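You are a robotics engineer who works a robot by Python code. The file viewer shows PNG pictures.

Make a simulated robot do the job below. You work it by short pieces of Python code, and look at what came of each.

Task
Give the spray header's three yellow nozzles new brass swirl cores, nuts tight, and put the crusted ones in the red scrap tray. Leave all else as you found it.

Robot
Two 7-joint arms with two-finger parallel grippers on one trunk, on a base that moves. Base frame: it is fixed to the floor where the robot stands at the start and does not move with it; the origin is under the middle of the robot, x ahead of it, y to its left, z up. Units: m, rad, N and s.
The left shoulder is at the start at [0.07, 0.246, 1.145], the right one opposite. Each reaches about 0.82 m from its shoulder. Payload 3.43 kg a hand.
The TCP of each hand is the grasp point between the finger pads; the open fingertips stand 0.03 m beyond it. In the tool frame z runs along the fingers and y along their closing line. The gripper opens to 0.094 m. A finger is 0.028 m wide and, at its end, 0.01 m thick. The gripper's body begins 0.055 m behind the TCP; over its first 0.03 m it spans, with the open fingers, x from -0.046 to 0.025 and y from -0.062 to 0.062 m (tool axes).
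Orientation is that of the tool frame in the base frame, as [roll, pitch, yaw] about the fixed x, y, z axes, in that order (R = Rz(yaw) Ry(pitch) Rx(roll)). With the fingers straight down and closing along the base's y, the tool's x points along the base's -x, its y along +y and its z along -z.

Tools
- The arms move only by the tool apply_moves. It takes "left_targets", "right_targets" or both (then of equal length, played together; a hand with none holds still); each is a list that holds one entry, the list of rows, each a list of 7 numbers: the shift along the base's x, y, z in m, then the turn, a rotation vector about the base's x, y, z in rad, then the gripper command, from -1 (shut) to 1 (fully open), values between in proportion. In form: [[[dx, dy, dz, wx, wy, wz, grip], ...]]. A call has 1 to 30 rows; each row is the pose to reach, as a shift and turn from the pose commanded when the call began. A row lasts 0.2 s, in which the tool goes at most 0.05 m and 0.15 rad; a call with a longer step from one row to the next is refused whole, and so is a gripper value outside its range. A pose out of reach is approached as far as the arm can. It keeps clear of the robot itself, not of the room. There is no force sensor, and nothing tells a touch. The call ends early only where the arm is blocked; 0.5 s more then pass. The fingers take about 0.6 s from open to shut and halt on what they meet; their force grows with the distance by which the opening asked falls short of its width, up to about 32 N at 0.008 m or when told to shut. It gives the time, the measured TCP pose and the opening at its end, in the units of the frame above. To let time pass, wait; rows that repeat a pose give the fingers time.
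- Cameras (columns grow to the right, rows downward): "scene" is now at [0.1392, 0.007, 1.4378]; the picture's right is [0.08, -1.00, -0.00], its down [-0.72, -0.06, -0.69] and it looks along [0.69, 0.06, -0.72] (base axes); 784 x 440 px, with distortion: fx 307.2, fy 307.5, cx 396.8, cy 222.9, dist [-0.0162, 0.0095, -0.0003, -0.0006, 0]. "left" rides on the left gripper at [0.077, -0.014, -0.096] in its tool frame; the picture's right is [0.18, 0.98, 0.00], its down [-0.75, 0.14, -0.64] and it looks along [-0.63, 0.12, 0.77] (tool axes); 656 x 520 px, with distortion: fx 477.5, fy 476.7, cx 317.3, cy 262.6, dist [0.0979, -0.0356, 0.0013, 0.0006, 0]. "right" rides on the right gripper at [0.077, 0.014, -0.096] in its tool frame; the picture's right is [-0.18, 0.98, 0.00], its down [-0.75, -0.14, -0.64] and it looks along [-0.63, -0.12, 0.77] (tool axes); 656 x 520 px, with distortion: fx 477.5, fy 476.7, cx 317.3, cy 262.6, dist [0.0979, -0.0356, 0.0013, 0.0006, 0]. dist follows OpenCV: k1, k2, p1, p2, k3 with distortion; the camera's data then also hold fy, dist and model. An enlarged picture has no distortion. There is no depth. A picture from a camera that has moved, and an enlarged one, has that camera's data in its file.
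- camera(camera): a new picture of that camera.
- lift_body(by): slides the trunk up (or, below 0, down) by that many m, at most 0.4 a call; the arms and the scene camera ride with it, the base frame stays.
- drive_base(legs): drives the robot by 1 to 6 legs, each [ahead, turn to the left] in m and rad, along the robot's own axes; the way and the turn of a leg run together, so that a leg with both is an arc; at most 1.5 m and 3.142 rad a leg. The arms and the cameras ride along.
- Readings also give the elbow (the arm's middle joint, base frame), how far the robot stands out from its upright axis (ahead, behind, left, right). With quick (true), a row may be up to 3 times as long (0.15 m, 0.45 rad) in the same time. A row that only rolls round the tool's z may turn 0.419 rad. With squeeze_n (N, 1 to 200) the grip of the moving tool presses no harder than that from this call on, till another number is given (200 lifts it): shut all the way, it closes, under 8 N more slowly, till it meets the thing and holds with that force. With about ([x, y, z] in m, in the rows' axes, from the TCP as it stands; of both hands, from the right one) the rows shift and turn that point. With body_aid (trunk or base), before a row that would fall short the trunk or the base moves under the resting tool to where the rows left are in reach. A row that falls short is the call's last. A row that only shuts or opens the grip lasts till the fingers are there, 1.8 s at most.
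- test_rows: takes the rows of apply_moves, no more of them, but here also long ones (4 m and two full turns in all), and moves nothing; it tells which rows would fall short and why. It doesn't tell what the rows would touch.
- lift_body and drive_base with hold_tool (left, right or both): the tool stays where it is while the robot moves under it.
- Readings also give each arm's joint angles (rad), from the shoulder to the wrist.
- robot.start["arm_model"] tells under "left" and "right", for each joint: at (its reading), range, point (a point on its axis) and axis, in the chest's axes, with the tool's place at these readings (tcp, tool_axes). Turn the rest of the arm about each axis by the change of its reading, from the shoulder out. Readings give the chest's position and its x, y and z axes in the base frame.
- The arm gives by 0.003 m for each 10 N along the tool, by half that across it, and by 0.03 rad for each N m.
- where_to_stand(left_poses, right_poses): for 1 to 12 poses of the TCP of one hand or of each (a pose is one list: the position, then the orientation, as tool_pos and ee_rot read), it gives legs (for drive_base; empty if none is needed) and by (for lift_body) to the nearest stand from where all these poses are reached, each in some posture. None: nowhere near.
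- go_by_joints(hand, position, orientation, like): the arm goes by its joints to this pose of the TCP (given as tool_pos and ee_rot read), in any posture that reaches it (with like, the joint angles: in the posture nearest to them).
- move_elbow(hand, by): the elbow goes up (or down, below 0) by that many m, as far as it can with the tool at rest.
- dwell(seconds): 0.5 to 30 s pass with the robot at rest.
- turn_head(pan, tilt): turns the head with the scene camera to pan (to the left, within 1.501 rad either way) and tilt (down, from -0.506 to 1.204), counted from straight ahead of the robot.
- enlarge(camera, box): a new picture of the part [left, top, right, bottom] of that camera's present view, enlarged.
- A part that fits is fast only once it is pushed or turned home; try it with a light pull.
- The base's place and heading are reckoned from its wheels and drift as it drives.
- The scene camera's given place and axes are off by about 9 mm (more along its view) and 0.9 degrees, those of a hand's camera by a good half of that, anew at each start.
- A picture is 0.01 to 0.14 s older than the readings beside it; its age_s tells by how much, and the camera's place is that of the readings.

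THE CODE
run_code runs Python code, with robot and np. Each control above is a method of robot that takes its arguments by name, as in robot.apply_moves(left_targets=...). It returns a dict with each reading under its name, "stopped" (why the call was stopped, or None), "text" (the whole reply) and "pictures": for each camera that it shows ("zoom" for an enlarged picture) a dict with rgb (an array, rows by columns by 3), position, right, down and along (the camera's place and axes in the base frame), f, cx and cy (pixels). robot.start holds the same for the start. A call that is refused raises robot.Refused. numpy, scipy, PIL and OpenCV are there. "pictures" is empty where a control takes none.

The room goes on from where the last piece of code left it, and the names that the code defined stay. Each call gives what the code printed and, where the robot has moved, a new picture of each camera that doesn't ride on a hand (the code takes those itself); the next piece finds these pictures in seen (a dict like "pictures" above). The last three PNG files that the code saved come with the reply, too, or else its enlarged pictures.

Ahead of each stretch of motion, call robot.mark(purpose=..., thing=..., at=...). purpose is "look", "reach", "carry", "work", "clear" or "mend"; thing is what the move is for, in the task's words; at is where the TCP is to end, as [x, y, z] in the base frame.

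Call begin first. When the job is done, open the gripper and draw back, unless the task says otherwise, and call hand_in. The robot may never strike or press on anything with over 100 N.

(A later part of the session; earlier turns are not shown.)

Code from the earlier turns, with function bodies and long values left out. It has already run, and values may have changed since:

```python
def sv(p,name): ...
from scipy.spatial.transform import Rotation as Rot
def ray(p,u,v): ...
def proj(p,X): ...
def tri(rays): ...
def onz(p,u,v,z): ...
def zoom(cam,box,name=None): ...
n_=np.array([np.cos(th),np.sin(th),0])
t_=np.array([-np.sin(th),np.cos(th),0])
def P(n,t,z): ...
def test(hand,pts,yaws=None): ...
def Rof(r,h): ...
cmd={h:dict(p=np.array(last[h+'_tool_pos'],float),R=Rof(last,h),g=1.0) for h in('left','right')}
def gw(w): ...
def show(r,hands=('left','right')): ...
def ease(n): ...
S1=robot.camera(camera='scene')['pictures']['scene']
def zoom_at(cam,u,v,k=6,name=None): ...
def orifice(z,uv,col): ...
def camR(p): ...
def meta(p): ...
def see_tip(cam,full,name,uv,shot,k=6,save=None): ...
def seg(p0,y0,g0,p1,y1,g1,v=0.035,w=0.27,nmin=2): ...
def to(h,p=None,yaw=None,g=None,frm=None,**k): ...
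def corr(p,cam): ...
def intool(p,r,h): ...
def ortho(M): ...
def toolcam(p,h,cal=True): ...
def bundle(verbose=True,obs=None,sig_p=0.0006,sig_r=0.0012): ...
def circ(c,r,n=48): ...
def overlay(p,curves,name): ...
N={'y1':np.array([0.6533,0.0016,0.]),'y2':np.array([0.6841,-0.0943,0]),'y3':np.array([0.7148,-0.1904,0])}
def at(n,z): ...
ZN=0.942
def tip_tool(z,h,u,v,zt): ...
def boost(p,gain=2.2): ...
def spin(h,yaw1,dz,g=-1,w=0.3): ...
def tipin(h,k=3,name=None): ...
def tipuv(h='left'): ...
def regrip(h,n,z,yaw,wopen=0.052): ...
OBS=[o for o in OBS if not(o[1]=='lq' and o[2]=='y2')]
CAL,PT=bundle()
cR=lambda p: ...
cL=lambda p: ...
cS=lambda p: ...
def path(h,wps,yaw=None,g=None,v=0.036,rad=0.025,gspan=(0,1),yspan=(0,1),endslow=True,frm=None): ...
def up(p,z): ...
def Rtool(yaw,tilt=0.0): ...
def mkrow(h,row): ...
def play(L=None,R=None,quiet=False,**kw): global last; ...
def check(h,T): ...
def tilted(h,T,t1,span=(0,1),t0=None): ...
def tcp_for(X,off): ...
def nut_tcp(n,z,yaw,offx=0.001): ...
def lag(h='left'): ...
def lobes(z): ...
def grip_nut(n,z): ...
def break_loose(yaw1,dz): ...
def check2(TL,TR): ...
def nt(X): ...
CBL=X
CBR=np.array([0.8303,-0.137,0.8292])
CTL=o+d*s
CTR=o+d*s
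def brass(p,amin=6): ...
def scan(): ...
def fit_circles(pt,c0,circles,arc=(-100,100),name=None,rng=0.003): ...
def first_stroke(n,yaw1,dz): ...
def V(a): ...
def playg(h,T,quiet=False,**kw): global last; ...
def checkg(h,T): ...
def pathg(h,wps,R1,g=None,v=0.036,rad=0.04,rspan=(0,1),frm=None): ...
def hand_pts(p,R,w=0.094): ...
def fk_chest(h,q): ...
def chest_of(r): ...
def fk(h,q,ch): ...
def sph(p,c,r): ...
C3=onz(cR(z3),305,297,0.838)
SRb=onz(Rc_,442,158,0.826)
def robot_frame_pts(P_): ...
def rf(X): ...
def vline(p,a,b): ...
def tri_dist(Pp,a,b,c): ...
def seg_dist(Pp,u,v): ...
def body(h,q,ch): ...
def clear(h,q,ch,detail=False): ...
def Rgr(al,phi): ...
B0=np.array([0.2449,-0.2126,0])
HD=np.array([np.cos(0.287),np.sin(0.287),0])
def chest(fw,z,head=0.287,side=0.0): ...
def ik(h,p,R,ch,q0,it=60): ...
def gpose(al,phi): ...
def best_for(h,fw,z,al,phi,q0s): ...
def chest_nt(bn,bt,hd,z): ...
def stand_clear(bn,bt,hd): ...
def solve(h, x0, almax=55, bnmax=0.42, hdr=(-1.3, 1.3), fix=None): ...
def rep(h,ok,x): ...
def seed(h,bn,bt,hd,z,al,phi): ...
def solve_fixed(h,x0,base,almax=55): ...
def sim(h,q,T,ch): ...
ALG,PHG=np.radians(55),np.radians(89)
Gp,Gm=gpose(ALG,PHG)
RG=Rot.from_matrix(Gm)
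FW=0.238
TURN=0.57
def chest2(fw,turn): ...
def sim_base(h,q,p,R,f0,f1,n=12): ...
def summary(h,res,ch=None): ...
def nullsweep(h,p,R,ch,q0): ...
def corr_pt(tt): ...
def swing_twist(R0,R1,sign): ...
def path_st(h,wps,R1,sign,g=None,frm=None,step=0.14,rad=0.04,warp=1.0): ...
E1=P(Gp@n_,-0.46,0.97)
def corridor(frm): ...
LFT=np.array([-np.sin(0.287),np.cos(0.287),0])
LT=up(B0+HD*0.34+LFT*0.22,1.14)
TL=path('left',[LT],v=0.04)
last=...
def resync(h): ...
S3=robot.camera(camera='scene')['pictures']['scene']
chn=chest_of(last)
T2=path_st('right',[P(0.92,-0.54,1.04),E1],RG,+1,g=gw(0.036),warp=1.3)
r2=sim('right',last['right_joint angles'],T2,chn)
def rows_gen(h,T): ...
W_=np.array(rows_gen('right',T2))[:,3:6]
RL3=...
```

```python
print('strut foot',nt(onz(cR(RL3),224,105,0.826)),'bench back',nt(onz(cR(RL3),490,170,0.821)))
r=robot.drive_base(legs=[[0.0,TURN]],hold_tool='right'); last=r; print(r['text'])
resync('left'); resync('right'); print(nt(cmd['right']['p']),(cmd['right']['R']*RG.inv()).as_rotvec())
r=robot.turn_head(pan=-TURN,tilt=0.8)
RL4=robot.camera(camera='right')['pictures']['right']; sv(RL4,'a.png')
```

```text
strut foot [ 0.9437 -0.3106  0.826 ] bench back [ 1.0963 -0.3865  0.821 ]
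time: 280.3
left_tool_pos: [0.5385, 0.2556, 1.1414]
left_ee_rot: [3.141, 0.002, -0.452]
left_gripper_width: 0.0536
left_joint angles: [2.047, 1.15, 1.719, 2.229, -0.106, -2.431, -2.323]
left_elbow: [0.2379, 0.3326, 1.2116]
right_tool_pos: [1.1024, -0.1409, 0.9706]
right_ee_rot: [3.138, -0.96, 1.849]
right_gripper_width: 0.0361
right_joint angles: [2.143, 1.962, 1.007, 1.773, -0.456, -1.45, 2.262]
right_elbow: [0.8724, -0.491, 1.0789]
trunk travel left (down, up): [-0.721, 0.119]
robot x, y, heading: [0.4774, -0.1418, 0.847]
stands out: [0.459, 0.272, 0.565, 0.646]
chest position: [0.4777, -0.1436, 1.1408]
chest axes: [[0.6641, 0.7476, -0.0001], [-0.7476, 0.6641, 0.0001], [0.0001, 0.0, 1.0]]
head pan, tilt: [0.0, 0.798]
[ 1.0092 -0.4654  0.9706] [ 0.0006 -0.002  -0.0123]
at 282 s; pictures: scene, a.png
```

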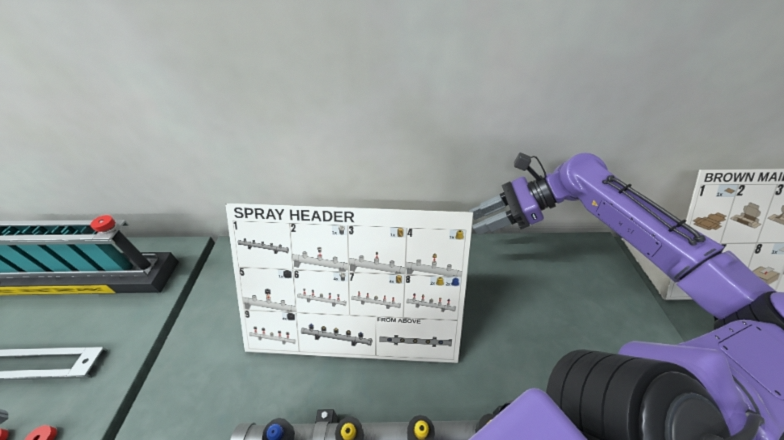

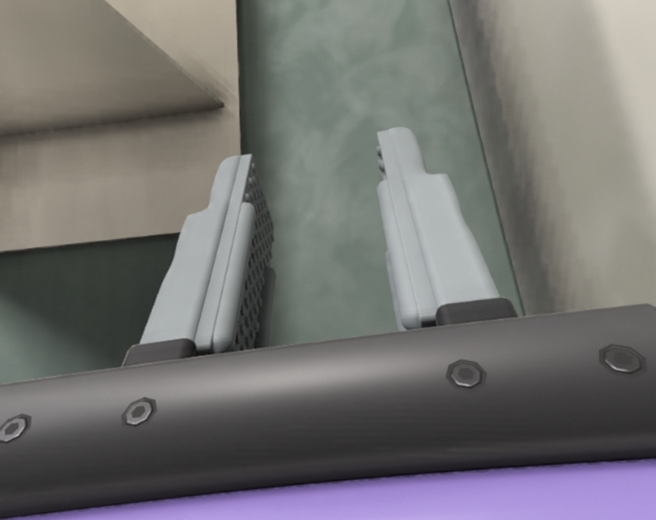

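```python
S4=robot.camera(camera='scene')['pictures']['scene']
zA=zoom('scene',[215,190,295,235],'a.png'); zB=zoom('scene',[420,195,500,240],'b.png')
n0=len(OBS); pairs=[]
for nme,uv in(('y1',(348,430)),('y2',(422,427))):
    z=zoom_at('scene',uv[0],uv[1],6); o,d=ray(S4,*uv); b=orifice(z,proj(z,o+d*0.3)[0],'y'); X=onz(cS(z),b[1],b[2],0.9508); print(nme,nt(X),nt(PT[nme])); pairs.append((PT[nme],X))
X=onz(cR(RL4),223,105,0.826); print('strut',nt(X),nt(SRb)); pairs.append((SRb,X))
X=onz(cS(S4),472,210.5,CTR[2]); print('TR',nt(X),nt(CTR)); pairs.append((CTR,X))
X=onz(cS(S4),227,203,CTL[2]); print('TL',nt(X),nt(CTL)); pairs.append((CTL,X))
def rigid(pairs):
    A=np.array([p[0][:2] for p in pairs]); Bq=np.array([p[1][:2] for p in pairs]); a=A-A.mean(0); b=Bq-Bq.mean(0)
    ang=np.arctan2((a[:,0]*b[:,1]-a[:,1]*b[:,0]).sum(),(a*b).sum()); R=Rot.from_euler('z',ang)
    t=np.r_[Bq.mean(0),0]-R.apply(np.r_[A.mean(0),0]); print('ang',ang,'res',np.round((R.apply(np.c_[A,0*A[:,0]])+t)[:,:2]-Bq,4).tolist()); return R,t
WR,WT=rigid(pairs)
def W(p): return WR.apply(p)+WT
def chm(r=None):
    c,R=chest_of(last if r is None else r); return WR.inv().apply(c-WT),WR.inv().as_matrix()@R
print(nt(W(Gp)),nt(Gp))
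```

```text
y1 [ 0.628  -0.1968  0.9508] [ 0.6237 -0.1935  0.9507]
y2 [ 0.6284 -0.2965  0.9508] [ 0.6243 -0.2936  0.9508]
strut [ 0.943  -0.3164  0.826 ] [ 0.9399 -0.3082  0.826 ]
TR [ 0.9089 -0.3949  1.0868] [ 0.9067 -0.3909  1.0868]
TL [0.9332 0.018  1.0894] [0.9266 0.0287 1.0894]
ang -0.012988966696467045 res [[0.0003, -0.0001], [-0.0006, -0.0008], [-0.0002, 0.0006], [0.0007, -0.003], [-0.0002, 0.0034]]
[ 1.0161 -0.1598  0.855 ] [ 1.011  -0.1513  0.855 ]
at 282 s; pictures: a.png, b.png
```

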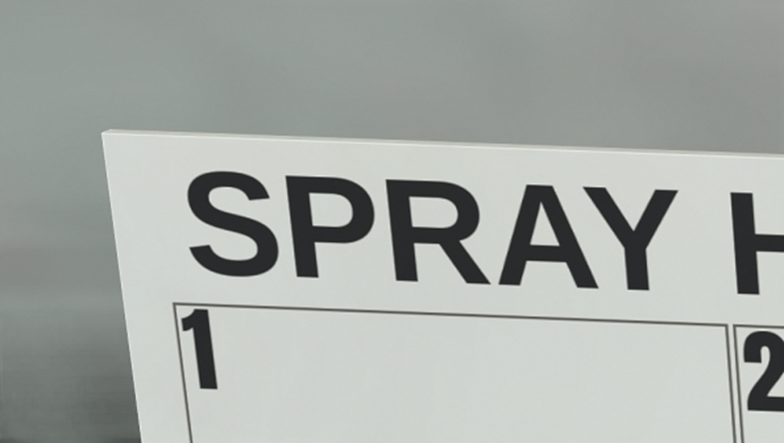

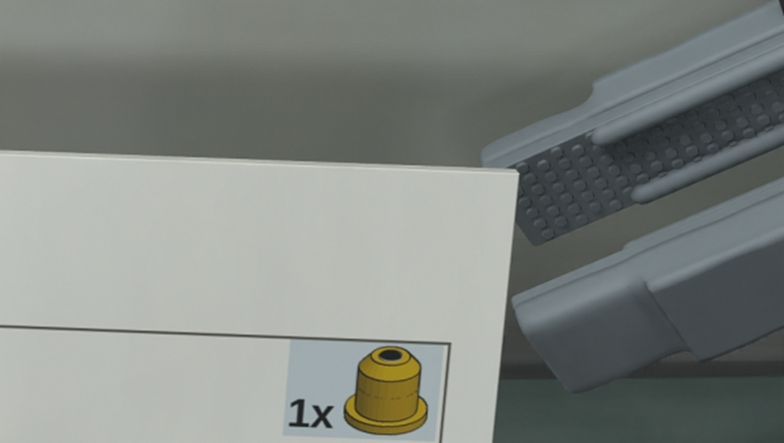

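```python
RGW=WR*RG
def simW(h,T,q=None):
    q=last[h+'_joint angles'] if q is None else q
    res=sim(h,q,T,chest_of(last)); summary(h,res,chm()); return res
T4=pathg('right',[W(P(Gp@n_+0.001,-0.255,0.938))],RGW,v=0.03)
res=simW('right',T4)
if checkg('right',T4):
    r=playg('right',T4)
    print(clear('right',last['right_joint angles'],chm(),True),last['right_elbow'])
    RL5=robot.camera(camera='right')['pictures']['right']; sv(RL5,'a.png'); uv=proj(cR(RL5),W(C3))[0]; print(brass(RL5),uv)
    z5c=zoom_at('right',uv[0],uv[1],5,'b.png')
```

```text
err 0.0 minclear 0.027 ('wall', (0.027, 'hand')) at 7 / 8 limit margin [0.79 0.62 1.58 0.64 2.31 1.45 0.74] max dq 0.14 
   q [ 2.11  1.39  0.71  1.85 -0.44 -0.67  2.08] E [ 0.8067 -0.6545  1.1578] W [ 1.0093 -0.4106  1.047 ]
t 283.8 stopped None
  right [1.0496 0.0542 0.9376] err mm [ 1.6  0.5 -0.4] rot err [-0.003 -0.002  0.002] w 0.0361 q [2.073, 1.393, 0.752, 1.845, -0.445, -0.681, 2.086]
{'card': (0.043, 'fore'), 'strutR': (0.039, 'hand'), 'strutL': (0.196, 'hand'), 'mailer': (0.208, 'upper'), 'wall': (0.026, 'hand'), 'bench': (0.125, 'hand'), 'header': (0.128, 'upper')} [0.9676, -0.39, 1.1555]
[(np.float64(320.1556195965418), np.float64(96.34005763688761), np.int64(347))] [317.7493  79.9158]
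at 284 s; pictures: scene, a.png, b.png
```

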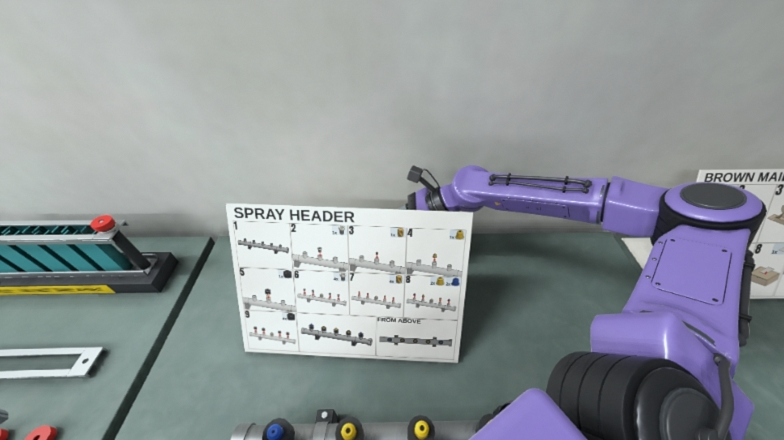

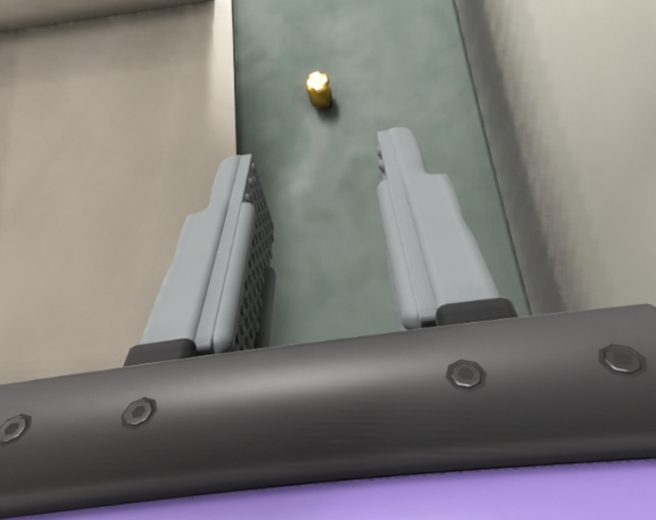

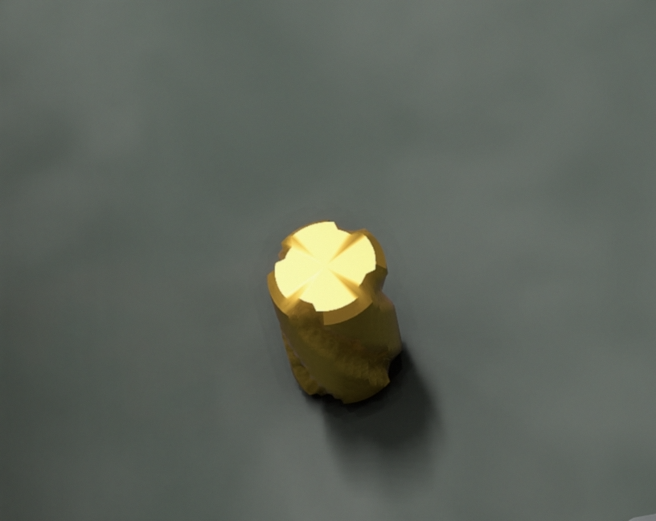

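```python
C3W=onz(cR(z5c),325,266,0.838); print(nt(C3W),nt(W(C3)))
GW=up(C3W,0.8275)-RGW.apply([-0.012,0,0.029]); hW=WR.apply(np.cos(PHG)*n_+np.sin(PHG)*t_)
PREW=GW-0.012*hW+[0,0,0.028]
sw=nullsweep('right',cmd['right']['p'],RGW.as_matrix(),chest_of(last),last['right_joint angles'])
T5=pathg('right',[PREW,GW],RGW,v=0.015,rad=0.02)
for ez in(1.12,1.09,1.06,1.03):
    cand=[a for a in sw if np.abs(a[3]-np.array(last['right_joint angles'])).max()<2.0]
    a=min(cand,key=lambda a:abs(a[0]-ez)); print(ez,round(a[0],3),np.round(a[3],2))
    res=sim('right',a[3],T5,chest_of(last)); summary('right',res,chm()); print('   ',clear('right',res[-1][0],chm(),True))
```

```text
[ 1.0161 -0.1433  0.838 ] [ 1.0166 -0.143   0.838 ]
1.12 1.12 [ 1.18  1.45  1.73  1.85 -0.65 -0.78  2.27]
  err 0.0 minclear 0.022 ('card', (0.022, 'fore')) at 7 / 11 limit margin [1.79 1.13 0.84 0.67 1.99 2.1  0.66] max dq 0.05 
   q [ 1.11  1.08  1.65  1.64 -0.87 -0.55  2.29] E [ 0.8486 -0.5824  1.0717] W [ 1.0078 -0.3073  0.963 ]
    {'card': (0.025, 'fore'), 'strutR': (0.038, 'hand'), 'strutL': (0.089, 'hand'), 'mailer': (0.225, 'upper'), 'wall': (0.028, 'hand'), 'bench': (0.041, 'hand'), 'header': (0.113, 'upper')}
1.09 1.089 [ 0.5   1.38  2.48  1.85 -0.79 -0.88  2.39]
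  err 0.0 minclear 0.027 ('wall', (0.027, 'hand')) at 0 / 11 limit margin [1.66 1.2  0.1  0.67 1.67 1.99 0.45] max dq 0.06 
   q [ 0.61  0.97  2.31  1.64 -1.19 -0.82  2.52] E [ 0.8193 -0.5822  1.0041] W [ 1.0078 -0.3073  0.963 ]
    {'card': (0.029, 'fore'), 'strutR': (0.036, 'fore'), 'strutL': (0.089, 'hand'), 'mailer': (0.223, 'upper'), 'wall': (0.028, 'hand'), 'bench': (0.041, 'hand'), 'header': (0.083, 'upper')}
1.06 1.082 [ 0.42  1.36  2.57  1.85 -0.82 -0.9   2.42]
  err 0.0 minclear 0.027 ('wall', (0.027, 'hand')) at 0 / 11 limit margin [1.58 1.22 0.01 0.67 1.65 1.96 0.43] max dq 0.06 
   q [ 0.57  0.95  2.37  1.64 -1.22 -0.86  2.54] E [ 0.8149 -0.5803  0.9956] W [ 1.0078 -0.3073  0.963 ]
    {'card': (0.029, 'fore'), 'strutR': (0.035, 'fore'), 'strutL': (0.089, 'hand'), 'mailer': (0.224, 'upper'), 'wall': (0.028, 'hand'), 'bench': (0.041, 'hand'), 'header': (0.08, 'upper')}
1.03 1.082 [ 0.42  1.36  2.57  1.85 -0.82 -0.9   2.42]
  err 0.0 minclear 0.027 ('wall', (0.027, 'hand')) at 0 / 11 limit margin [1.58 1.22 0.01 0.67 1.65 1.96 0.43] max dq 0.06 
   q [ 0.57  0.95  2.37  1.64 -1.22 -0.86  2.54] E [ 0.8149 -0.5803  0.9956] W [ 1.0078 -0.3073  0.963 ]
    {'card': (0.029, 'fore'), 'strutR': (0.035, 'fore'), 'strutL': (0.089, 'hand'), 'mailer': (0.224, 'upper'), 'wall': (0.028, 'hand'), 'bench': (0.041, 'hand'), 'header': (0.08, 'upper')}
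at 284 s; pictures: none, as the robot has not moved
```

```python
r=robot.move_elbow(hand='right',by=-0.05); last=r; show(r,['right']); print(last['right_elbow'])
T5=pathg('right',[PREW,GW],RGW,v=0.015,rad=0.02); res=simW('right',T5)
ok=min(clear('right',a[0],chm()).min() for a in res)>0.022
T5=pathg('right',[PREW],RGW,v=0.022)
if ok and checkg('right',T5):
    r=playg('right',T5)
    print(clear('right',last['right_joint angles'],chm(),True),last['right_elbow'])
    RL6=robot.camera(camera='right')['pictures']['right']; sv(RL6,'a.png'); uv=proj(cR(RL6),C3W)[0]
    z6c=zoom_at('right',uv[0],uv[1],4,'b.png'); print(proj(cR(z6c),C3W))
```

```text
t 286.1 stopped None
  right [1.0502 0.0545 0.9387] err mm [2.2 0.8 0.7] rot err [ 0.001 -0.002 -0.   ] w 0.0361 q [0.951, 1.436, 1.979, 1.848, -0.695, -0.806, 2.309]
[0.9597, -0.3981, 1.1087]
  err 0.0 minclear 0.024 ('card', (0.024, 'fore')) at 7 / 11 limit margin [2.   1.14 0.59 0.67 1.87 2.06 0.57] max dq 0.05 
   q [ 0.94  1.07  1.88  1.64 -0.99 -0.64  2.39] E [ 0.8396 -0.5851  1.0488] W [ 1.0078 -0.3073  0.963 ]
t 287.8 stopped None
  right [1.0205 0.1416 0.8806] err mm [ 0.4  1.  -1.4] rot err [ 0.001 -0.002 -0.   ] w 0.0361 q [0.949, 1.129, 1.913, 1.703, -0.988, -0.677, 2.44]
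{'card': (0.024, 'fore'), 'strutR': (0.034, 'hand'), 'strutL': (0.104, 'hand'), 'mailer': (0.212, 'upper'), 'wall': (0.027, 'hand'), 'bench': (0.069, 'hand'), 'header': (0.107, 'upper')} [0.9802, -0.3283, 1.0598]
[[331.5313 259.4733]]
at 288 s; pictures: scene, a.png, b.png
```

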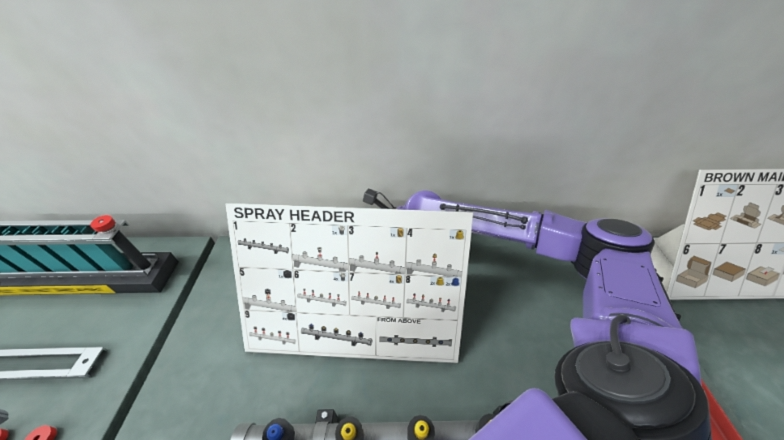

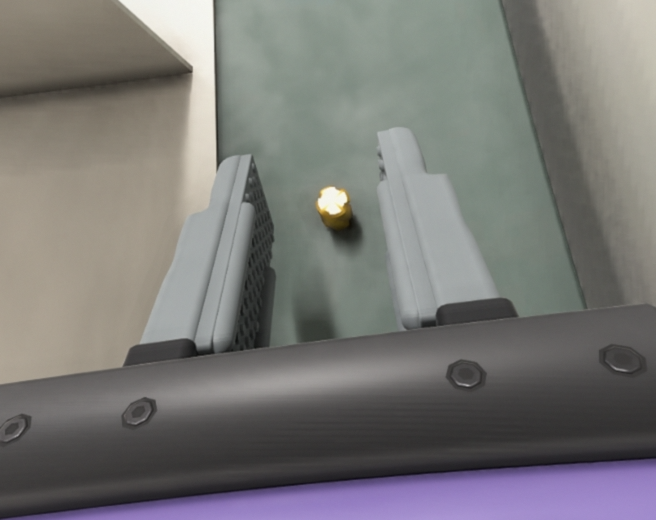

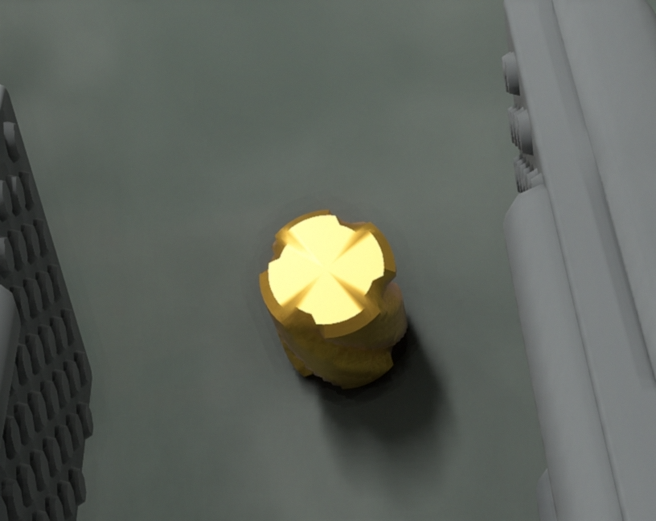

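```python
pt=toolcam(z6c,'right'); o,d=ray(pt,327,269); Rm=Rof(last,'right').as_matrix(); ow=Rm@o; dw=Rm@d
zrel=0.838-(last['right_tool_pos'][2]+cmd['right']['p'][2])/2
rel=ow+dw*(zrel-ow[2])/dw[2]; print('core top rel TCP',rel)
goal_rel=RGW.apply([-0.012,0,0.029])+[0,0,0.0105]
GW2=cmd['right']['p']+rel-goal_rel; print(nt(GW2),nt(GW))
T=pathg('right',[GW2],RGW,v=0.011)
r=playg('right',T)
za=zoom('right',[245,160,405,300],'a.png')
pt=toolcam(za,'right'); print(proj(pt,RGW.inv().apply(goal_rel)))
```

```text
core top rel TCP [-0.007   0.0279 -0.0433]
[ 1.0164 -0.1603  0.8546] [ 1.0156 -0.1602  0.854 ]
t 289.1 stopped None
  right [1.0178 0.1524 0.8548] err mm [0.2 0.1 0.2] rot err [-0.001 -0.002  0.002] w 0.0361 q [0.93, 1.068, 1.885, 1.641, -0.997, -0.635, 2.386]
[[324.8987 161.0297]]
at 289 s; pictures: scene, a.png
```

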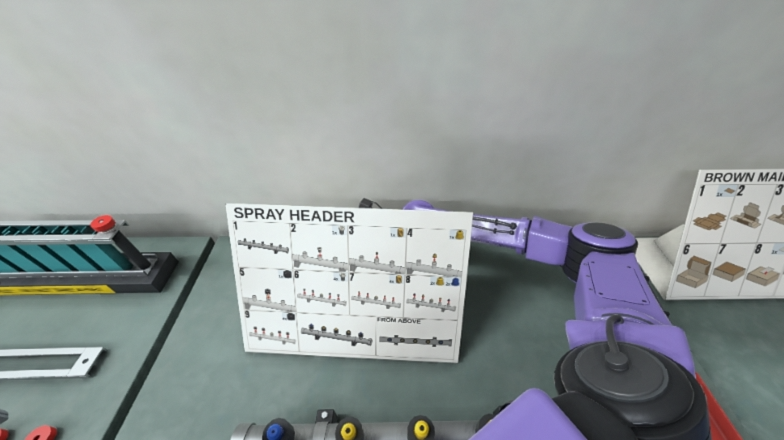

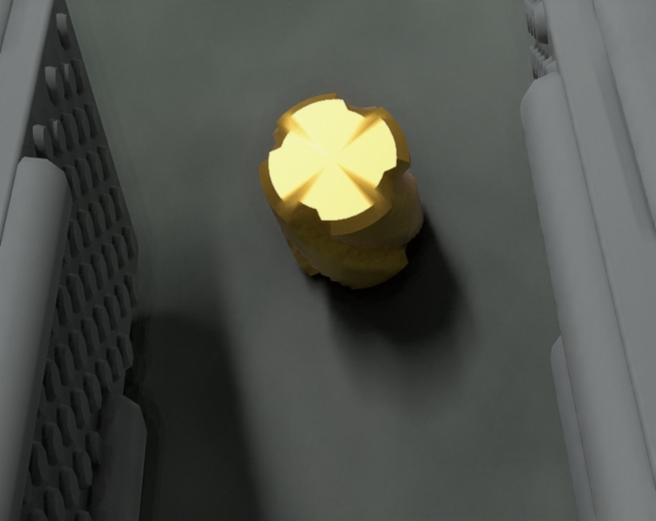

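```python
r=playg('right',[(cmd['right']['p'],RGW,-1)])
zb=zoom('right',[245,160,405,300],'a.png'); G3=dict(r=last,z=zb)
robot.mark(purpose='carry',thing='third new brass swirl core, out from behind the card',at=list(W(P(0.80,-0.56,0.856))))
p=cmd['right']['p']
T=pathg('right',[p+[0,0,0.012],PREW,W(P(Gp@n_+0.001,-0.255,0.938))],RGW,v=0.025,rad=0.015)
res=simW('right',T)
if last['right_gripper_width']>0.009 and checkg('right',T):
    r=playg('right',T)
    zc3=zoom('right',[245,160,405,300],'b.png'); print(last['right_elbow'])
```

```text
t 289.6 stopped None
  right [1.018  0.1524 0.8544] err mm [ 0.4  0.1 -0.2] rot err [-0.001 -0.002  0.002] w 0.0112 q [0.93, 1.066, 1.885, 1.639, -0.995, -0.635, 2.386]
  err 0.0 minclear 0.024 ('card', (0.024, 'fore')) at 1 / 7 limit margin [2.   1.13 0.58 0.66 1.86 2.06 0.56] max dq 0.08 
   q [ 0.94  1.44  1.99  1.85 -0.7  -0.8   2.31] E [ 0.7977 -0.6634  1.111 ] W [ 1.0093 -0.4106  1.0471]
t 291.5 stopped None
  right [1.0472 0.0542 0.9368] err mm [-0.8  0.5 -1.2] rot err [-0.001 -0.002  0.002] w 0.0112 q [0.956, 1.44, 1.965, 1.855, -0.698, -0.796, 2.307]
[0.9582, -0.3989, 1.1121]
at 292 s; pictures: scene, a.png, b.png
```

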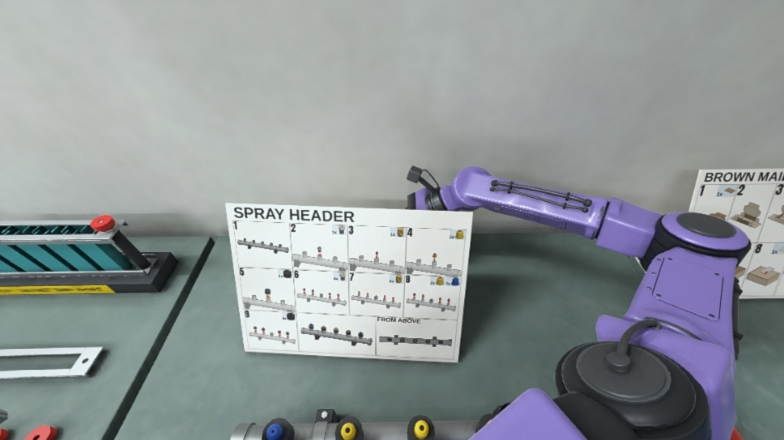

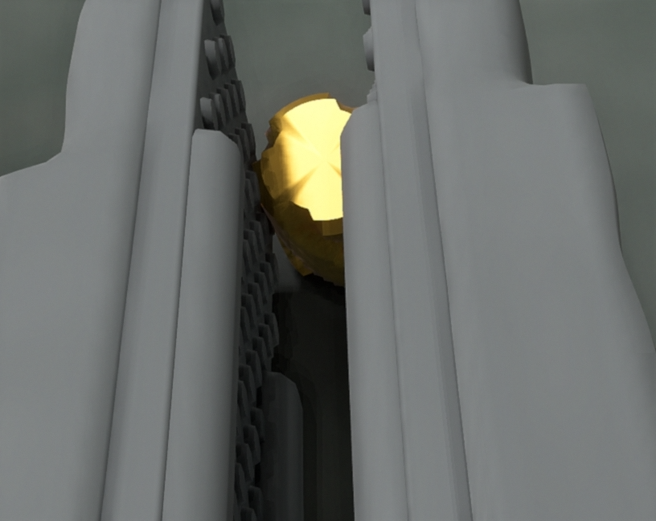

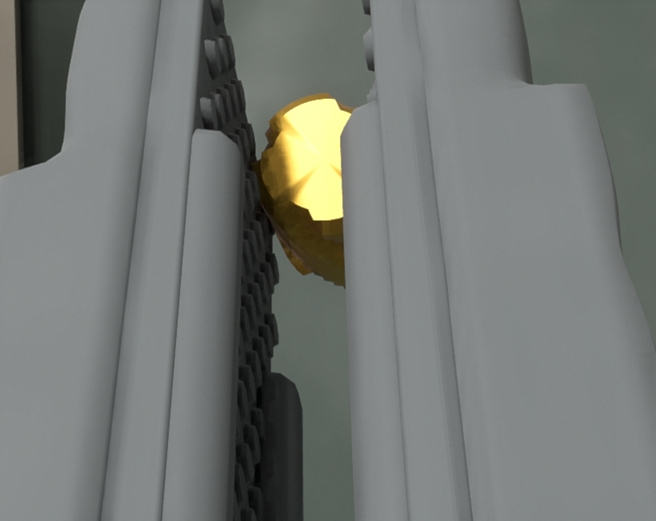

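```python
E2=W(P(Gp@n_,-0.50,0.95))
T=pathg('right',[E2],RGW,v=0.035)
cN,RN=chest_of(last)
def sim_turn(q,p,R,turn):
    out=[]
    for s in np.linspace(0,1,13)[1:]:
        ch=(cN,Rot.from_euler('z',turn*s).as_matrix()@RN); q,e=ik('right',p,R.as_matrix(),ch,q,30); out.append((q.copy(),e,(WR.inv().apply(ch[0]-WT),WR.inv().as_matrix()@ch[1])))
    return out
res=simW('right',T); print(checkg('right',T))
rt=sim_turn(res[-1][0],E2,RGW,-0.57); summary('right',rt)
print('with the elbow raised first')
sw=nullsweep('right',cmd['right']['p'],RGW.as_matrix(),chest_of(last),last['right_joint angles'])
a=min([a for a in sw if np.abs(a[3]-np.array(last['right_joint angles'])).max()<2.0],key=lambda a:abs(a[0]-1.15))
res=simW('right',T,a[3]); rt=sim_turn(res[-1][0],E2,RGW,-0.57); summary('right',rt)
```

```text
err 0.0 minclear 0.027 ('wall', (0.027, 'hand')) at 0 / 9 limit margin [2.02 0.66 0.59 0.65 2.21 1.58 0.74] max dq 0.13 
   q [ 0.91  1.9   1.8   1.67  0.04 -1.28  1.75] E [ 0.7045 -0.72    1.1871] W [ 1.0083 -0.6556  1.059 ]
True
  err 0.0 minclear 0.028 ('wall', (0.028, 'hand')) at 0 / 12 limit margin [1.79 0.74 0.54 0.86 2.41 1.28 0.79] max dq 0.1 
   q [ 1.18  0.81  1.98  1.16 -0.45 -1.58  2.21] E [ 0.6791 -0.7219  1.0678] W [ 1.0083 -0.6556  1.059 ]
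with the elbow raised first
  err 0.0 minclear 0.027 ('wall', (0.027, 'hand')) at 0 / 9 limit margin [0.93 0.6  1.51 0.65 2.35 1.35 0.85] max dq 0.13 
   q [ 2.03  1.97  1.05  1.67 -0.36 -1.51  2.14] E [ 0.6814 -0.727   1.0877] W [ 1.0083 -0.6556  1.059 ]
  err 0.0 minclear 0.028 ('wall', (0.028, 'hand')) at 4 / 12 limit margin [0.89 0.69 1.57 0.86 2.52 1.4  0.89] max dq 0.11 
   q [ 1.77  0.76  0.96  1.16  0.19 -1.34  1.79] E [ 0.6964 -0.7142  1.1692] W [ 1.0083 -0.6556  1.059 ]
at 292 s; pictures: scene
```

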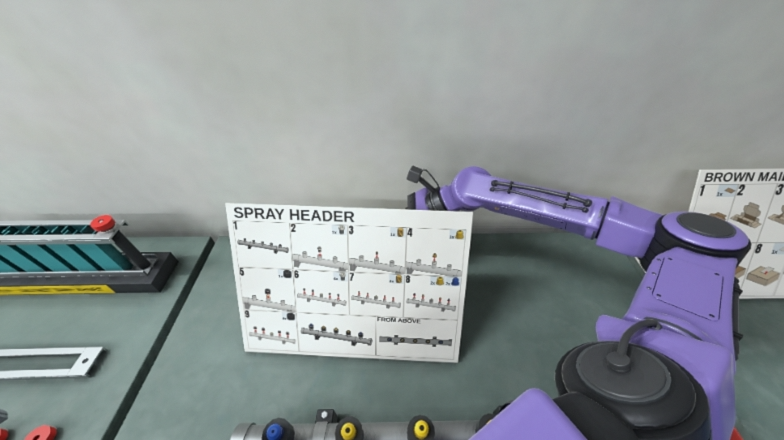

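```python
r=robot.move_elbow(hand='right',by=0.045); last=r
T=pathg('right',[E2],RGW,v=0.035); res=simW('right',T)
assert checkg('right',T)
r=playg('right',T)
r=robot.drive_base(legs=[[0.0,-0.565]],hold_tool='right'); last=r; print(r['stopped'],r['robot x, y, heading'],r['right_joint angles'],nt(np.array(r['right_tool_pos'])))
r=robot.turn_head(pan=0.0,tilt=0.8)
sv(robot.camera(camera='right')['pictures']['right'],'a.png')
```

```text
err 0.0 minclear 0.027 ('wall', (0.027, 'hand')) at 0 / 9 limit margin [0.88 0.59 1.54 0.65 2.35 1.34 0.84] max dq 0.14 
   q [ 2.07  1.98  1.03  1.67 -0.38 -1.52  2.15] E [ 0.6808 -0.7261  1.0835] W [ 1.0083 -0.6556  1.059 ]
t 295.9 stopped None
  right [ 1.1182 -0.1807  0.9492] err mm [ 0.7  0.5 -0.8] rot err [ 0.002 -0.002 -0.   ] w 0.0112 q [2.086, 1.979, 1.018, 1.667, -0.382, -1.522, 2.154]
None [0.4791, -0.1409, 0.293] [1.801, 0.754, 0.902, 1.166, 0.232, -1.326, 1.766] [ 1.0155 -0.4993  0.9487]
at 303 s; pictures: scene, a.png
```

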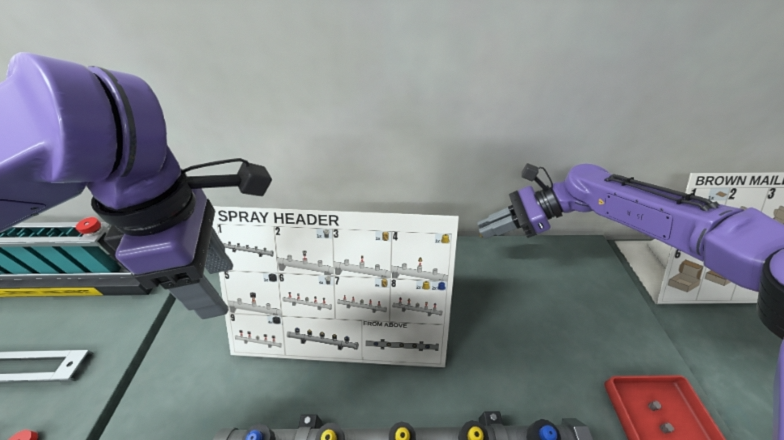

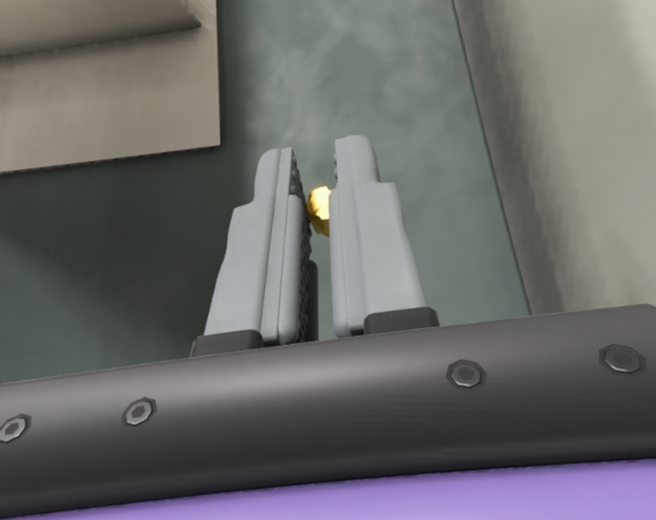

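```python
r=robot.drive_base(legs=[[-FW,0.0]]); last=r; print(r['stopped'],r['robot x, y, heading'],nt(np.array(r['right_tool_pos'])),nt(np.array(r['left_tool_pos'])),r['left_ee_rot'])
S5=robot.camera(camera='scene')['pictures']['scene']; pairs=[]
for nme in('bL','y1','y2','y3'):
    uv=proj(cS(S5),PT[nme])[0]; z=zoom_at('scene',uv[0],uv[1],6); b=orifice(z,proj(cS(z),PT[nme])[0],nme[0])
    if b is None or b[0]>40: print(nme,'not seen',b); continue
    X=onz(cS(z),b[1],b[2],0.9508); print(nme,nt(X),nt(PT[nme])); pairs.append((PT[nme],X))
X=onz(cS(S5),443,137,CTR[2]); print('TR',nt(X),nt(CTR))
sv(robot.camera(camera='right')['pictures']['right'],'a.png')
```

```text
None [0.2439, -0.2148, 0.291] [ 0.772  -0.4986  0.9502] [ 0.5125 -0.0648  1.1406] [-3.138, 0.004, -1.005]
bL [ 0.6236 -0.095   0.9508] [ 0.6231 -0.0936  0.9509]
y1 [ 0.6238 -0.1953  0.9508] [ 0.6237 -0.1935  0.9507]
y2 [ 0.6256 -0.2952  0.9508] [ 0.6243 -0.2936  0.9508]
y3 [ 0.6257 -0.3951  0.9508] [ 0.6249 -0.3937  0.9508]
TR [ 0.9135 -0.3896  1.0868] [ 0.9067 -0.3909  1.0868]
at 305 s; pictures: scene, a.png
```

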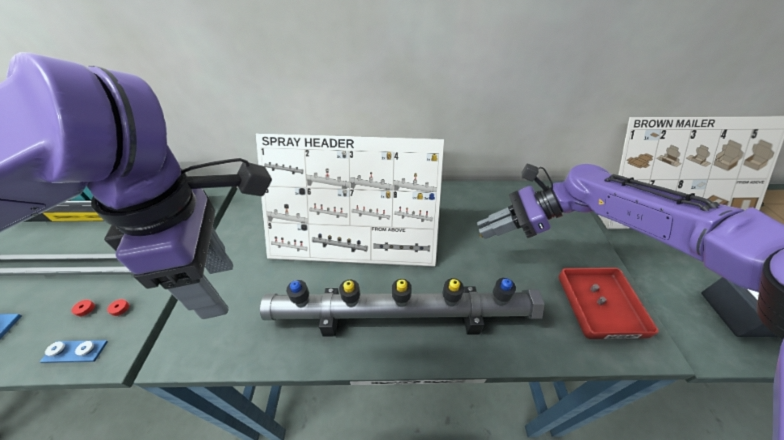

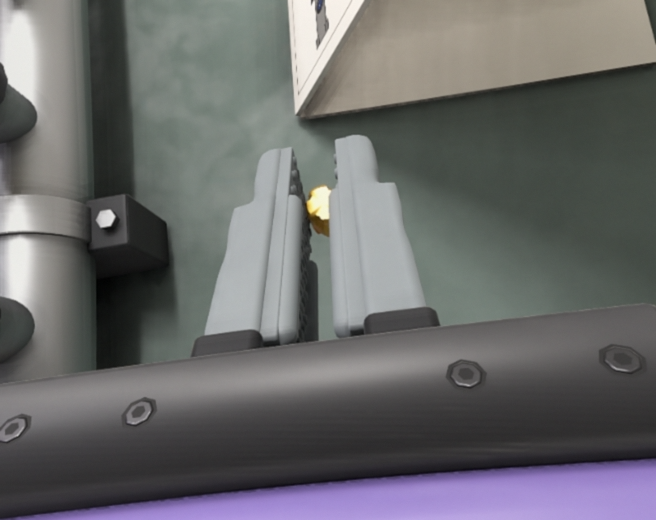

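```python
WR,WT=Rot.identity(),0.0007*n_-0.0015*t_
resync('right'); cmd['left']['p']=np.array(last['left_tool_pos'],float); cmd['left']['yaw']=-4.435; cmd['left']['tilt']=0.0; cmd['left']['R']=Rtool(-4.435)
print((Rof(last,'left')*cmd['left']['R'].inv()).as_rotvec())
N['y3']=W(PT['y3'])+[0.0008,0.0004,0]
# simulate the left arm's strokes
TL=path('left',[at('y3',1.06),at('y3',0.992)],yaw=-4.8,rad=0.05,v=0.036)
qs=sim('left',last['left_joint angles'],[(p,Rtool(y),g) for p,y,g in TL]+[(at('y3',0.942),Rtool(y),0) for y in np.arange(-4.8,2.0,0.2)],chest_of(last))
for y,(q,e) in list(zip(np.arange(-4.8,2.0,0.2),qs[len(TL):]))[::33]+list(zip(np.arange(-4.8,2.0,0.2),qs[len(TL):]))[-3:]: print(round(y,1),np.round(q,2),round(e,4))
d=(cmd['right']['R']*RG.inv()).as_rotvec(); RS=Rot.from_euler('z',d[2])*RG; print(d)
SPc=P(0.78,-0.53,0); goal_rel=RS.apply([-0.012,0,0.029])
SP=up(SPc-goal_rel,0.8546)
TR=pathg('right',[up(SP,0.90),up(SP,0.862)],RS,v=0.014)
res=simW('right',TR); print(len(TL),len(TR))
```

```text
[ 0.0053 -0.0009  0.0009]
-4.8 [ 1.43 -0.03  1.7   1.33 -1.05 -2.05 -2.77] 0.0
1.8 [ 2.32 -0.4   0.67  1.33  0.01 -1.12  3.  ] 0.0087
1.4 [ 2.31 -0.4   0.69  1.33 -0.03 -1.13  2.64] 0.0
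1.6 [ 2.31 -0.4   0.68  1.33 -0.01 -1.13  2.83] 0.001
1.8 [ 2.32 -0.4   0.67  1.33  0.01 -1.12  3.  ] 0.0087
[-0.0041 -0.0034 -0.0023]
  err 0.0 minclear 0.05 ('bench', (0.05, 'hand')) at 8 / 9 limit margin [1.18 1.07 1.62 0.8  2.52 1.38 1.24] max dq 0.06 
   q [ 1.53  0.67  0.95  0.84  0.34 -1.48  1.62] E [ 0.4732 -0.6883  1.116 ] W [ 0.7759 -0.701   0.971 ]
14 9
at 305 s; pictures: none, as the robot has not moved
```

```python
def play2(TL,TR,quiet=False):
    """TL in (p,yaw,g) form, TR in (p,R,g) form"""
    global last
    n=max(len(TL),len(TR)); TL=list(TL)+[TL[-1]]*(n-len(TL)); TR=list(TR)+[TR[-1]]*(n-len(TR))
    a=dict(left_targets=[[mkrow('left',x) for x in TL]],right_targets=[rows_gen('right',TR)])
    t=robot.test_rows(**a)['text']; assert 'every row' in t,t
    r=robot.apply_moves(**a); last=r
    p,y,g=TL[-1]; cmd['left'].update(p=np.array(p,float),yaw=float(y),g=float(g),R=Rtool(y))
    p,R,g=TR[-1]; cmd['right'].update(p=np.array(p,float),R=R,g=float(g))
    if not quiet or r['stopped']: show(r)
    assert not r['stopped']
    return r
YA,YB=-4.88,1.55
TL=path('left',[at('y3',1.06),at('y3',0.992)],yaw=YA,rad=0.05,v=0.036)
TR=pathg('right',[up(SP,0.90),up(SP,0.862)],RS,v=0.014); TR+=[(up(SP,0.857),RS,-1),(up(SP,0.8545),RS,-1),(up(SP,0.8535),RS,-1)]
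robot.mark(purpose='carry',thing='third new brass swirl core to the bench (left hand: to the third nut)',at=list(SP))
r=play2(TL,TR)
zoom('right',[245,160,405,300],'a.png')
Lz=robot.camera(camera='left')['pictures']['left']; sv(Lz,'b.png')
z,uv=tipuv(); offL=tip_tool(z,'left',uv[0],uv[1],last['left_tool_pos'][2]-0.9508); print(uv,offL)
```

```text
t 308.3 stopped None
  left [ 0.7168 -0.1891  0.993 ] err mm [ 0.6 -0.4  1. ] rot err [0.006 0.    0.001] w 0.0536 q [1.531, -0.038, 1.733, 1.326, -0.911, -2.142, -2.786]
  right [ 0.9118 -0.2871  0.8535] err mm [3.9 0.4 0. ] rot err [-0.002 -0.003 -0.   ] w 0.0112 q [1.52, 0.656, 0.932, 0.813, 0.363, -1.482, 1.606]
[ 315.2574  170.0968 2148.    ] [-0.0003  0.0005  0.0422]
at 308 s; pictures: scene, a.png, b.png
```

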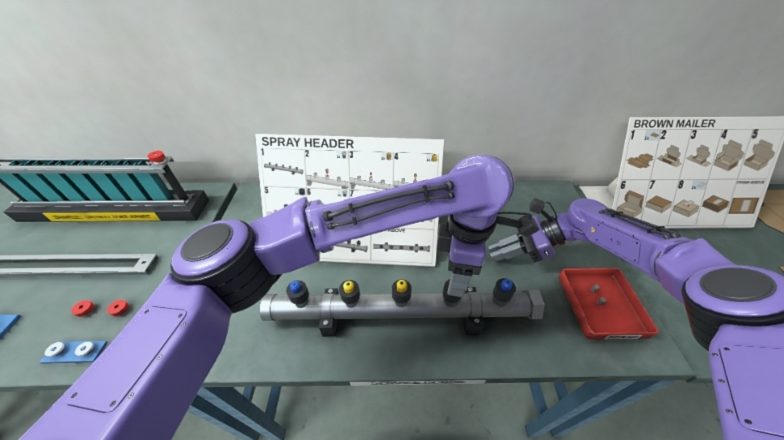

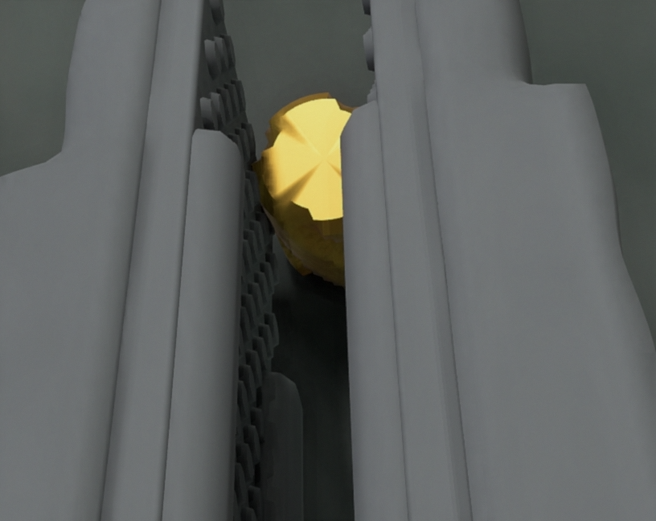

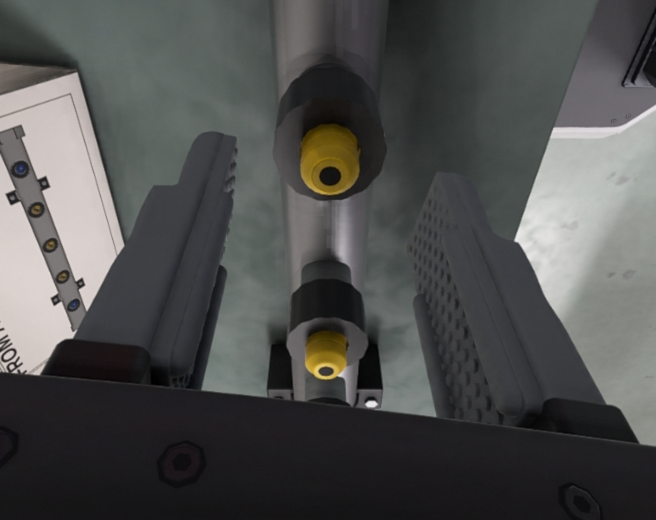

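```python
def play_gg(TL,TR,quiet=False):
    global last
    n=max(len(TL),len(TR)); TL=list(TL)+[TL[-1]]*(n-len(TL)); TR=list(TR)+[TR[-1]]*(n-len(TR))
    a=dict(left_targets=[rows_gen('left',TL)],right_targets=[rows_gen('right',TR)])
    t=robot.test_rows(**a)['text']; assert 'every row' in t,t
    r=robot.apply_moves(**a); last=r
    for h,T in(('left',TL),('right',TR)):
        p,R,g=T[-1]; cmd[h].update(p=np.array(p,float),R=R,g=float(g))
    if not quiet or r['stopped']: show(r)
    assert not r['stopped']
    return r
cmd['left']['R']=Rot.from_rotvec([0.004,0,0])*Rtool(YA)
N['y3']=N['y3']+[0.0006,-0.0002,0]
robot.mark(purpose='reach',thing='nut of the third yellow nozzle',at=list(at('y3',ZN)))
TL=[(at('y3',z_),Rtool(YA),gw(0.054)) for z_ in(0.982,0.966,0.951,0.944,0.942)]
pr=up(SP,0.8527)
TR=[(pr,RS,-1),(pr,RS,-1),(pr,RS,gw(0.014)),(pr,RS,gw(0.02)),(pr,RS,gw(0.034))]
r=play_gg(TL,TR)
zr=zoom('right',[245,160,405,300],'a.png')
z,uv=tipuv(); print(uv,tip_tool(z,'left',uv[0],uv[1],last['left_tool_pos'][2]-0.9508))
```

```text
t 309.9 stopped None
  left [ 0.7185 -0.1896  0.9414] err mm [ 1.7 -0.7 -0.6] rot err [-0.002 -0.002  0.001] w 0.0536 q [1.419, -0.03, 1.707, 1.337, -1.061, -2.054, -2.843]
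  right [ 0.9102 -0.2885  0.8532] err mm [ 2.3 -1.   0.5] rot err [-0.002 -0.003 -0.   ] w 0.0333 q [1.511, 0.653, 0.932, 0.808, 0.367, -1.482, 1.599]
[ 332.603   462.4341 3317.    ] [ 0.0005  0.0012 -0.0094]
at 310 s; pictures: scene, a.png
```

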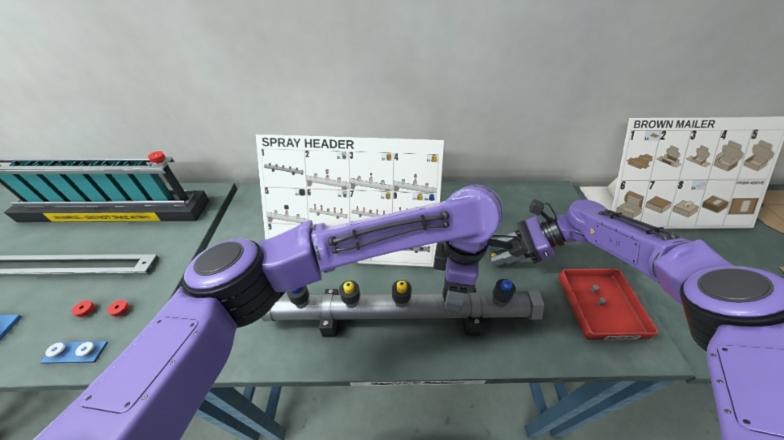

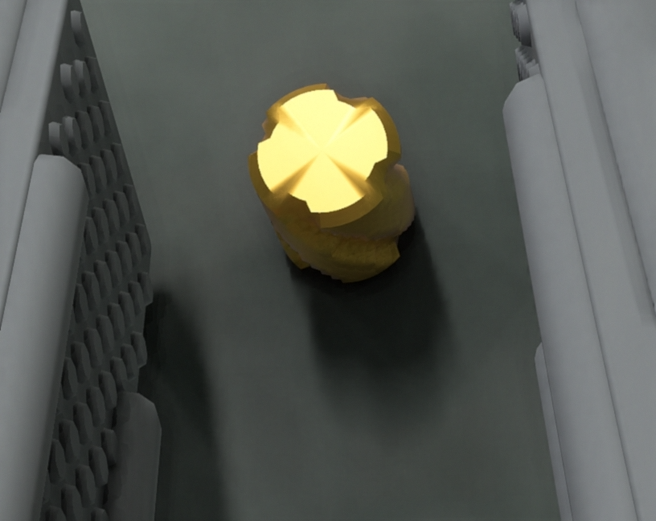

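```python
C4=onz(cR(zr),322,151,0.838); print('core',C4,nt(C4))
cmd['right']['p']=cmd['right']['p']+[0.003,-0.0003,0]
N['y3']=N['y3']+[-0.001,-0.0001,0]
RW=P(0.62,-0.68,1.04); p=cmd['right']['p']
Tup=[(p+[0,0,0.008]-0.004*t_,RS,gw(0.034)),(p+[0,0,0.025]-0.012*t_,RS,gw(0.034)),(p+[0,0,0.05]-0.025*t_,RS,gw(0.034))]
TR=Tup+path_st('right',[P(0.76,-0.62,0.98),RW],Rtool(0),0,g=gw(0.04),frm=Tup[-1])
res=simW('right',TR)
TL=[(at('y3',ZN),Rtool(YA),gw(0.05)),(at('y3',ZN),Rtool(YA),gw(0.04)),(at('y3',ZN),Rtool(YA),-1)]
robot.mark(purpose='clear',thing='third new core (left hand: grips the third nut)',at=list(RW))
r=play_gg(TL,TR)
cmd['right'].update(yaw=0.0,tilt=0.0)
z,uv=tipuv(); print(uv,tip_tool(z,'left',uv[0],uv[1],last['left_tool_pos'][2]-0.9508)); sv(boost(z,1.5),'a.png'); Y3REF=dict(z=z,uv=uv)
print(check('left',spin('left',YB,0.002)), [l for l in r['text'].split('\n') if 'allow' in l])
```

```text
core [ 0.9047 -0.2728  0.838 ] [ 0.7811 -0.5319  0.838 ]
  err 0.0 minclear 0.048 ('bench', (0.048, 'hand')) at 0 / 18 limit margin [0.42 1.06 1.63 0.65 2.18 0.91 1.31] max dq 0.09 
   q [ 2.55  1.29  0.72  1.87 -0.68 -1.95  1.11] E [ 0.3066 -0.7998  1.2126] W [ 0.6193 -0.6785  1.23  ]
t 314.1 stopped None
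  left [ 0.7171 -0.1888  0.9422] err mm [1.3 0.2 0.2] rot err [-0.001  0.002 -0.001] w 0.0364 q [1.424, -0.026, 1.707, 1.342, -1.049, -2.058, -2.84]
  right [ 0.7959 -0.4621  1.0387] err mm [ 0.3  0.3 -1.3] rot err [-0.001  0.001 -0.004] w 0.0399 q [2.541, 1.295, 0.726, 1.864, -0.679, -1.963, 1.117]
[ 318.2243  456.4504 3388.    ] [ 0.0003 -0.0001 -0.0086]
True ["left joints allow a turn about the tool's z of: [0.524, -5.585]", "right joints allow a turn about the tool's z of: [3.491, -4.189]"]
at 314 s; pictures: scene, a.png
```

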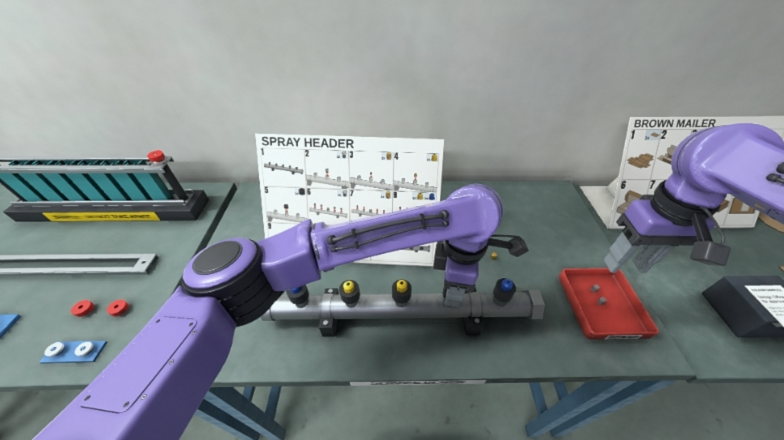

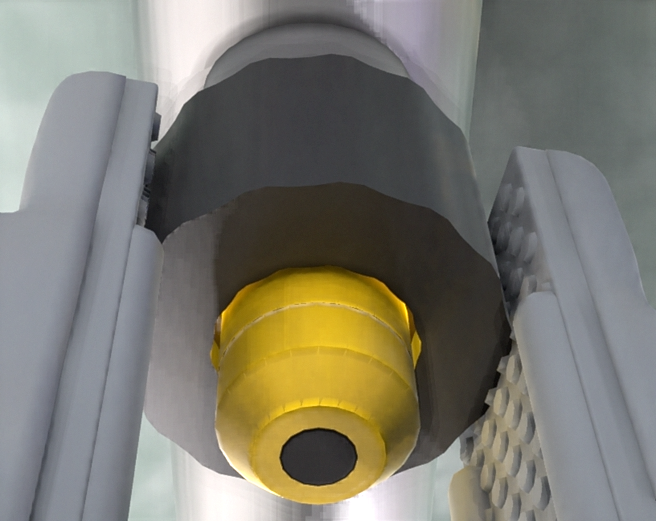

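```python
YA,YB=-4.6,0.3
robot.mark(purpose='work',thing='nut of the third yellow nozzle',at=list(at('y3',0.95)))
v0=uv[1]
r=play(L=break_loose(YB,0.0018))
z,uv=tipuv(); print(uv,uv[1]-v0); sv(boost(z,1.5),'a.png')
assert uv[1]-v0<-8 and abs(lag())<0.02
for zg in(0.9437,0.9454):
    r=regrip('left','y3',zg,YA)
    r=play(L=[(cmd['left']['p'],cmd['left']['yaw'],-1)],quiet=True)
    z,uv=tipuv(); print(uv,tip_tool(z,'left',uv[0],uv[1],last['left_tool_pos'][2]-0.9508)); v0=uv[1]
    r=play(L=spin('left',YB,0.0017,w=0.34))
    z,uv=tipuv(); print(uv,uv[1]-v0); sv(boost(z,1.5),'b.png')
    assert -16<uv[1]-v0<-8
```

```text
t 318.5 stopped None
  left [ 0.7163 -0.1892  0.9451] err mm [ 0.5 -0.2  1.3] rot err [0.003 0.003 0.001] w 0.0361 q [2.175, -0.253, 0.866, 1.344, -0.325, -1.232, 1.749]
[ 318.0309  444.4295 3304.    ] -12.020933804254298
t 322.7 stopped None
  left [ 0.7168 -0.189   0.9454] err mm [ 1.  -0.   1.7] rot err [0.006 0.003 0.001] w 0.0526 q [1.459, -0.024, 1.679, 1.342, -1.025, -2.035, -2.566]
[ 316.8832  446.6657 3323.    ] [-0.0007  0.0001 -0.0063]
t 327.4 stopped None
  left [ 0.7157 -0.1871  0.9454] err mm [-0.1  1.9  0. ] rot err [ 0.002 -0.002  0.004] w 0.0369 q [2.168, -0.244, 0.88, 1.347, -0.349, -1.237, 1.768]
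[ 316.8413  434.7145 3226.    ] -11.951156427454578
t 331.5 stopped None
  left [ 0.7171 -0.1895  0.9459] err mm [ 1.3 -0.5  0.5] rot err [0.002 0.    0.001] w 0.0517 q [1.461, -0.026, 1.677, 1.34, -1.026, -2.032, -2.569]
[ 315.5463  438.0287 3238.    ] [-0.0007 -0.     -0.0051]
t 336.2 stopped None
  left [ 0.7158 -0.1888  0.9476] err mm [0.  0.2 0.5] rot err [ 0.002 -0.001  0.003] w 0.0369 q [2.168, -0.241, 0.885, 1.347, -0.349, -1.243, 1.77]
[ 315.4568  426.298  3168.    ] -11.73074163500354
at 336 s; pictures: scene, a.png, b.png
```

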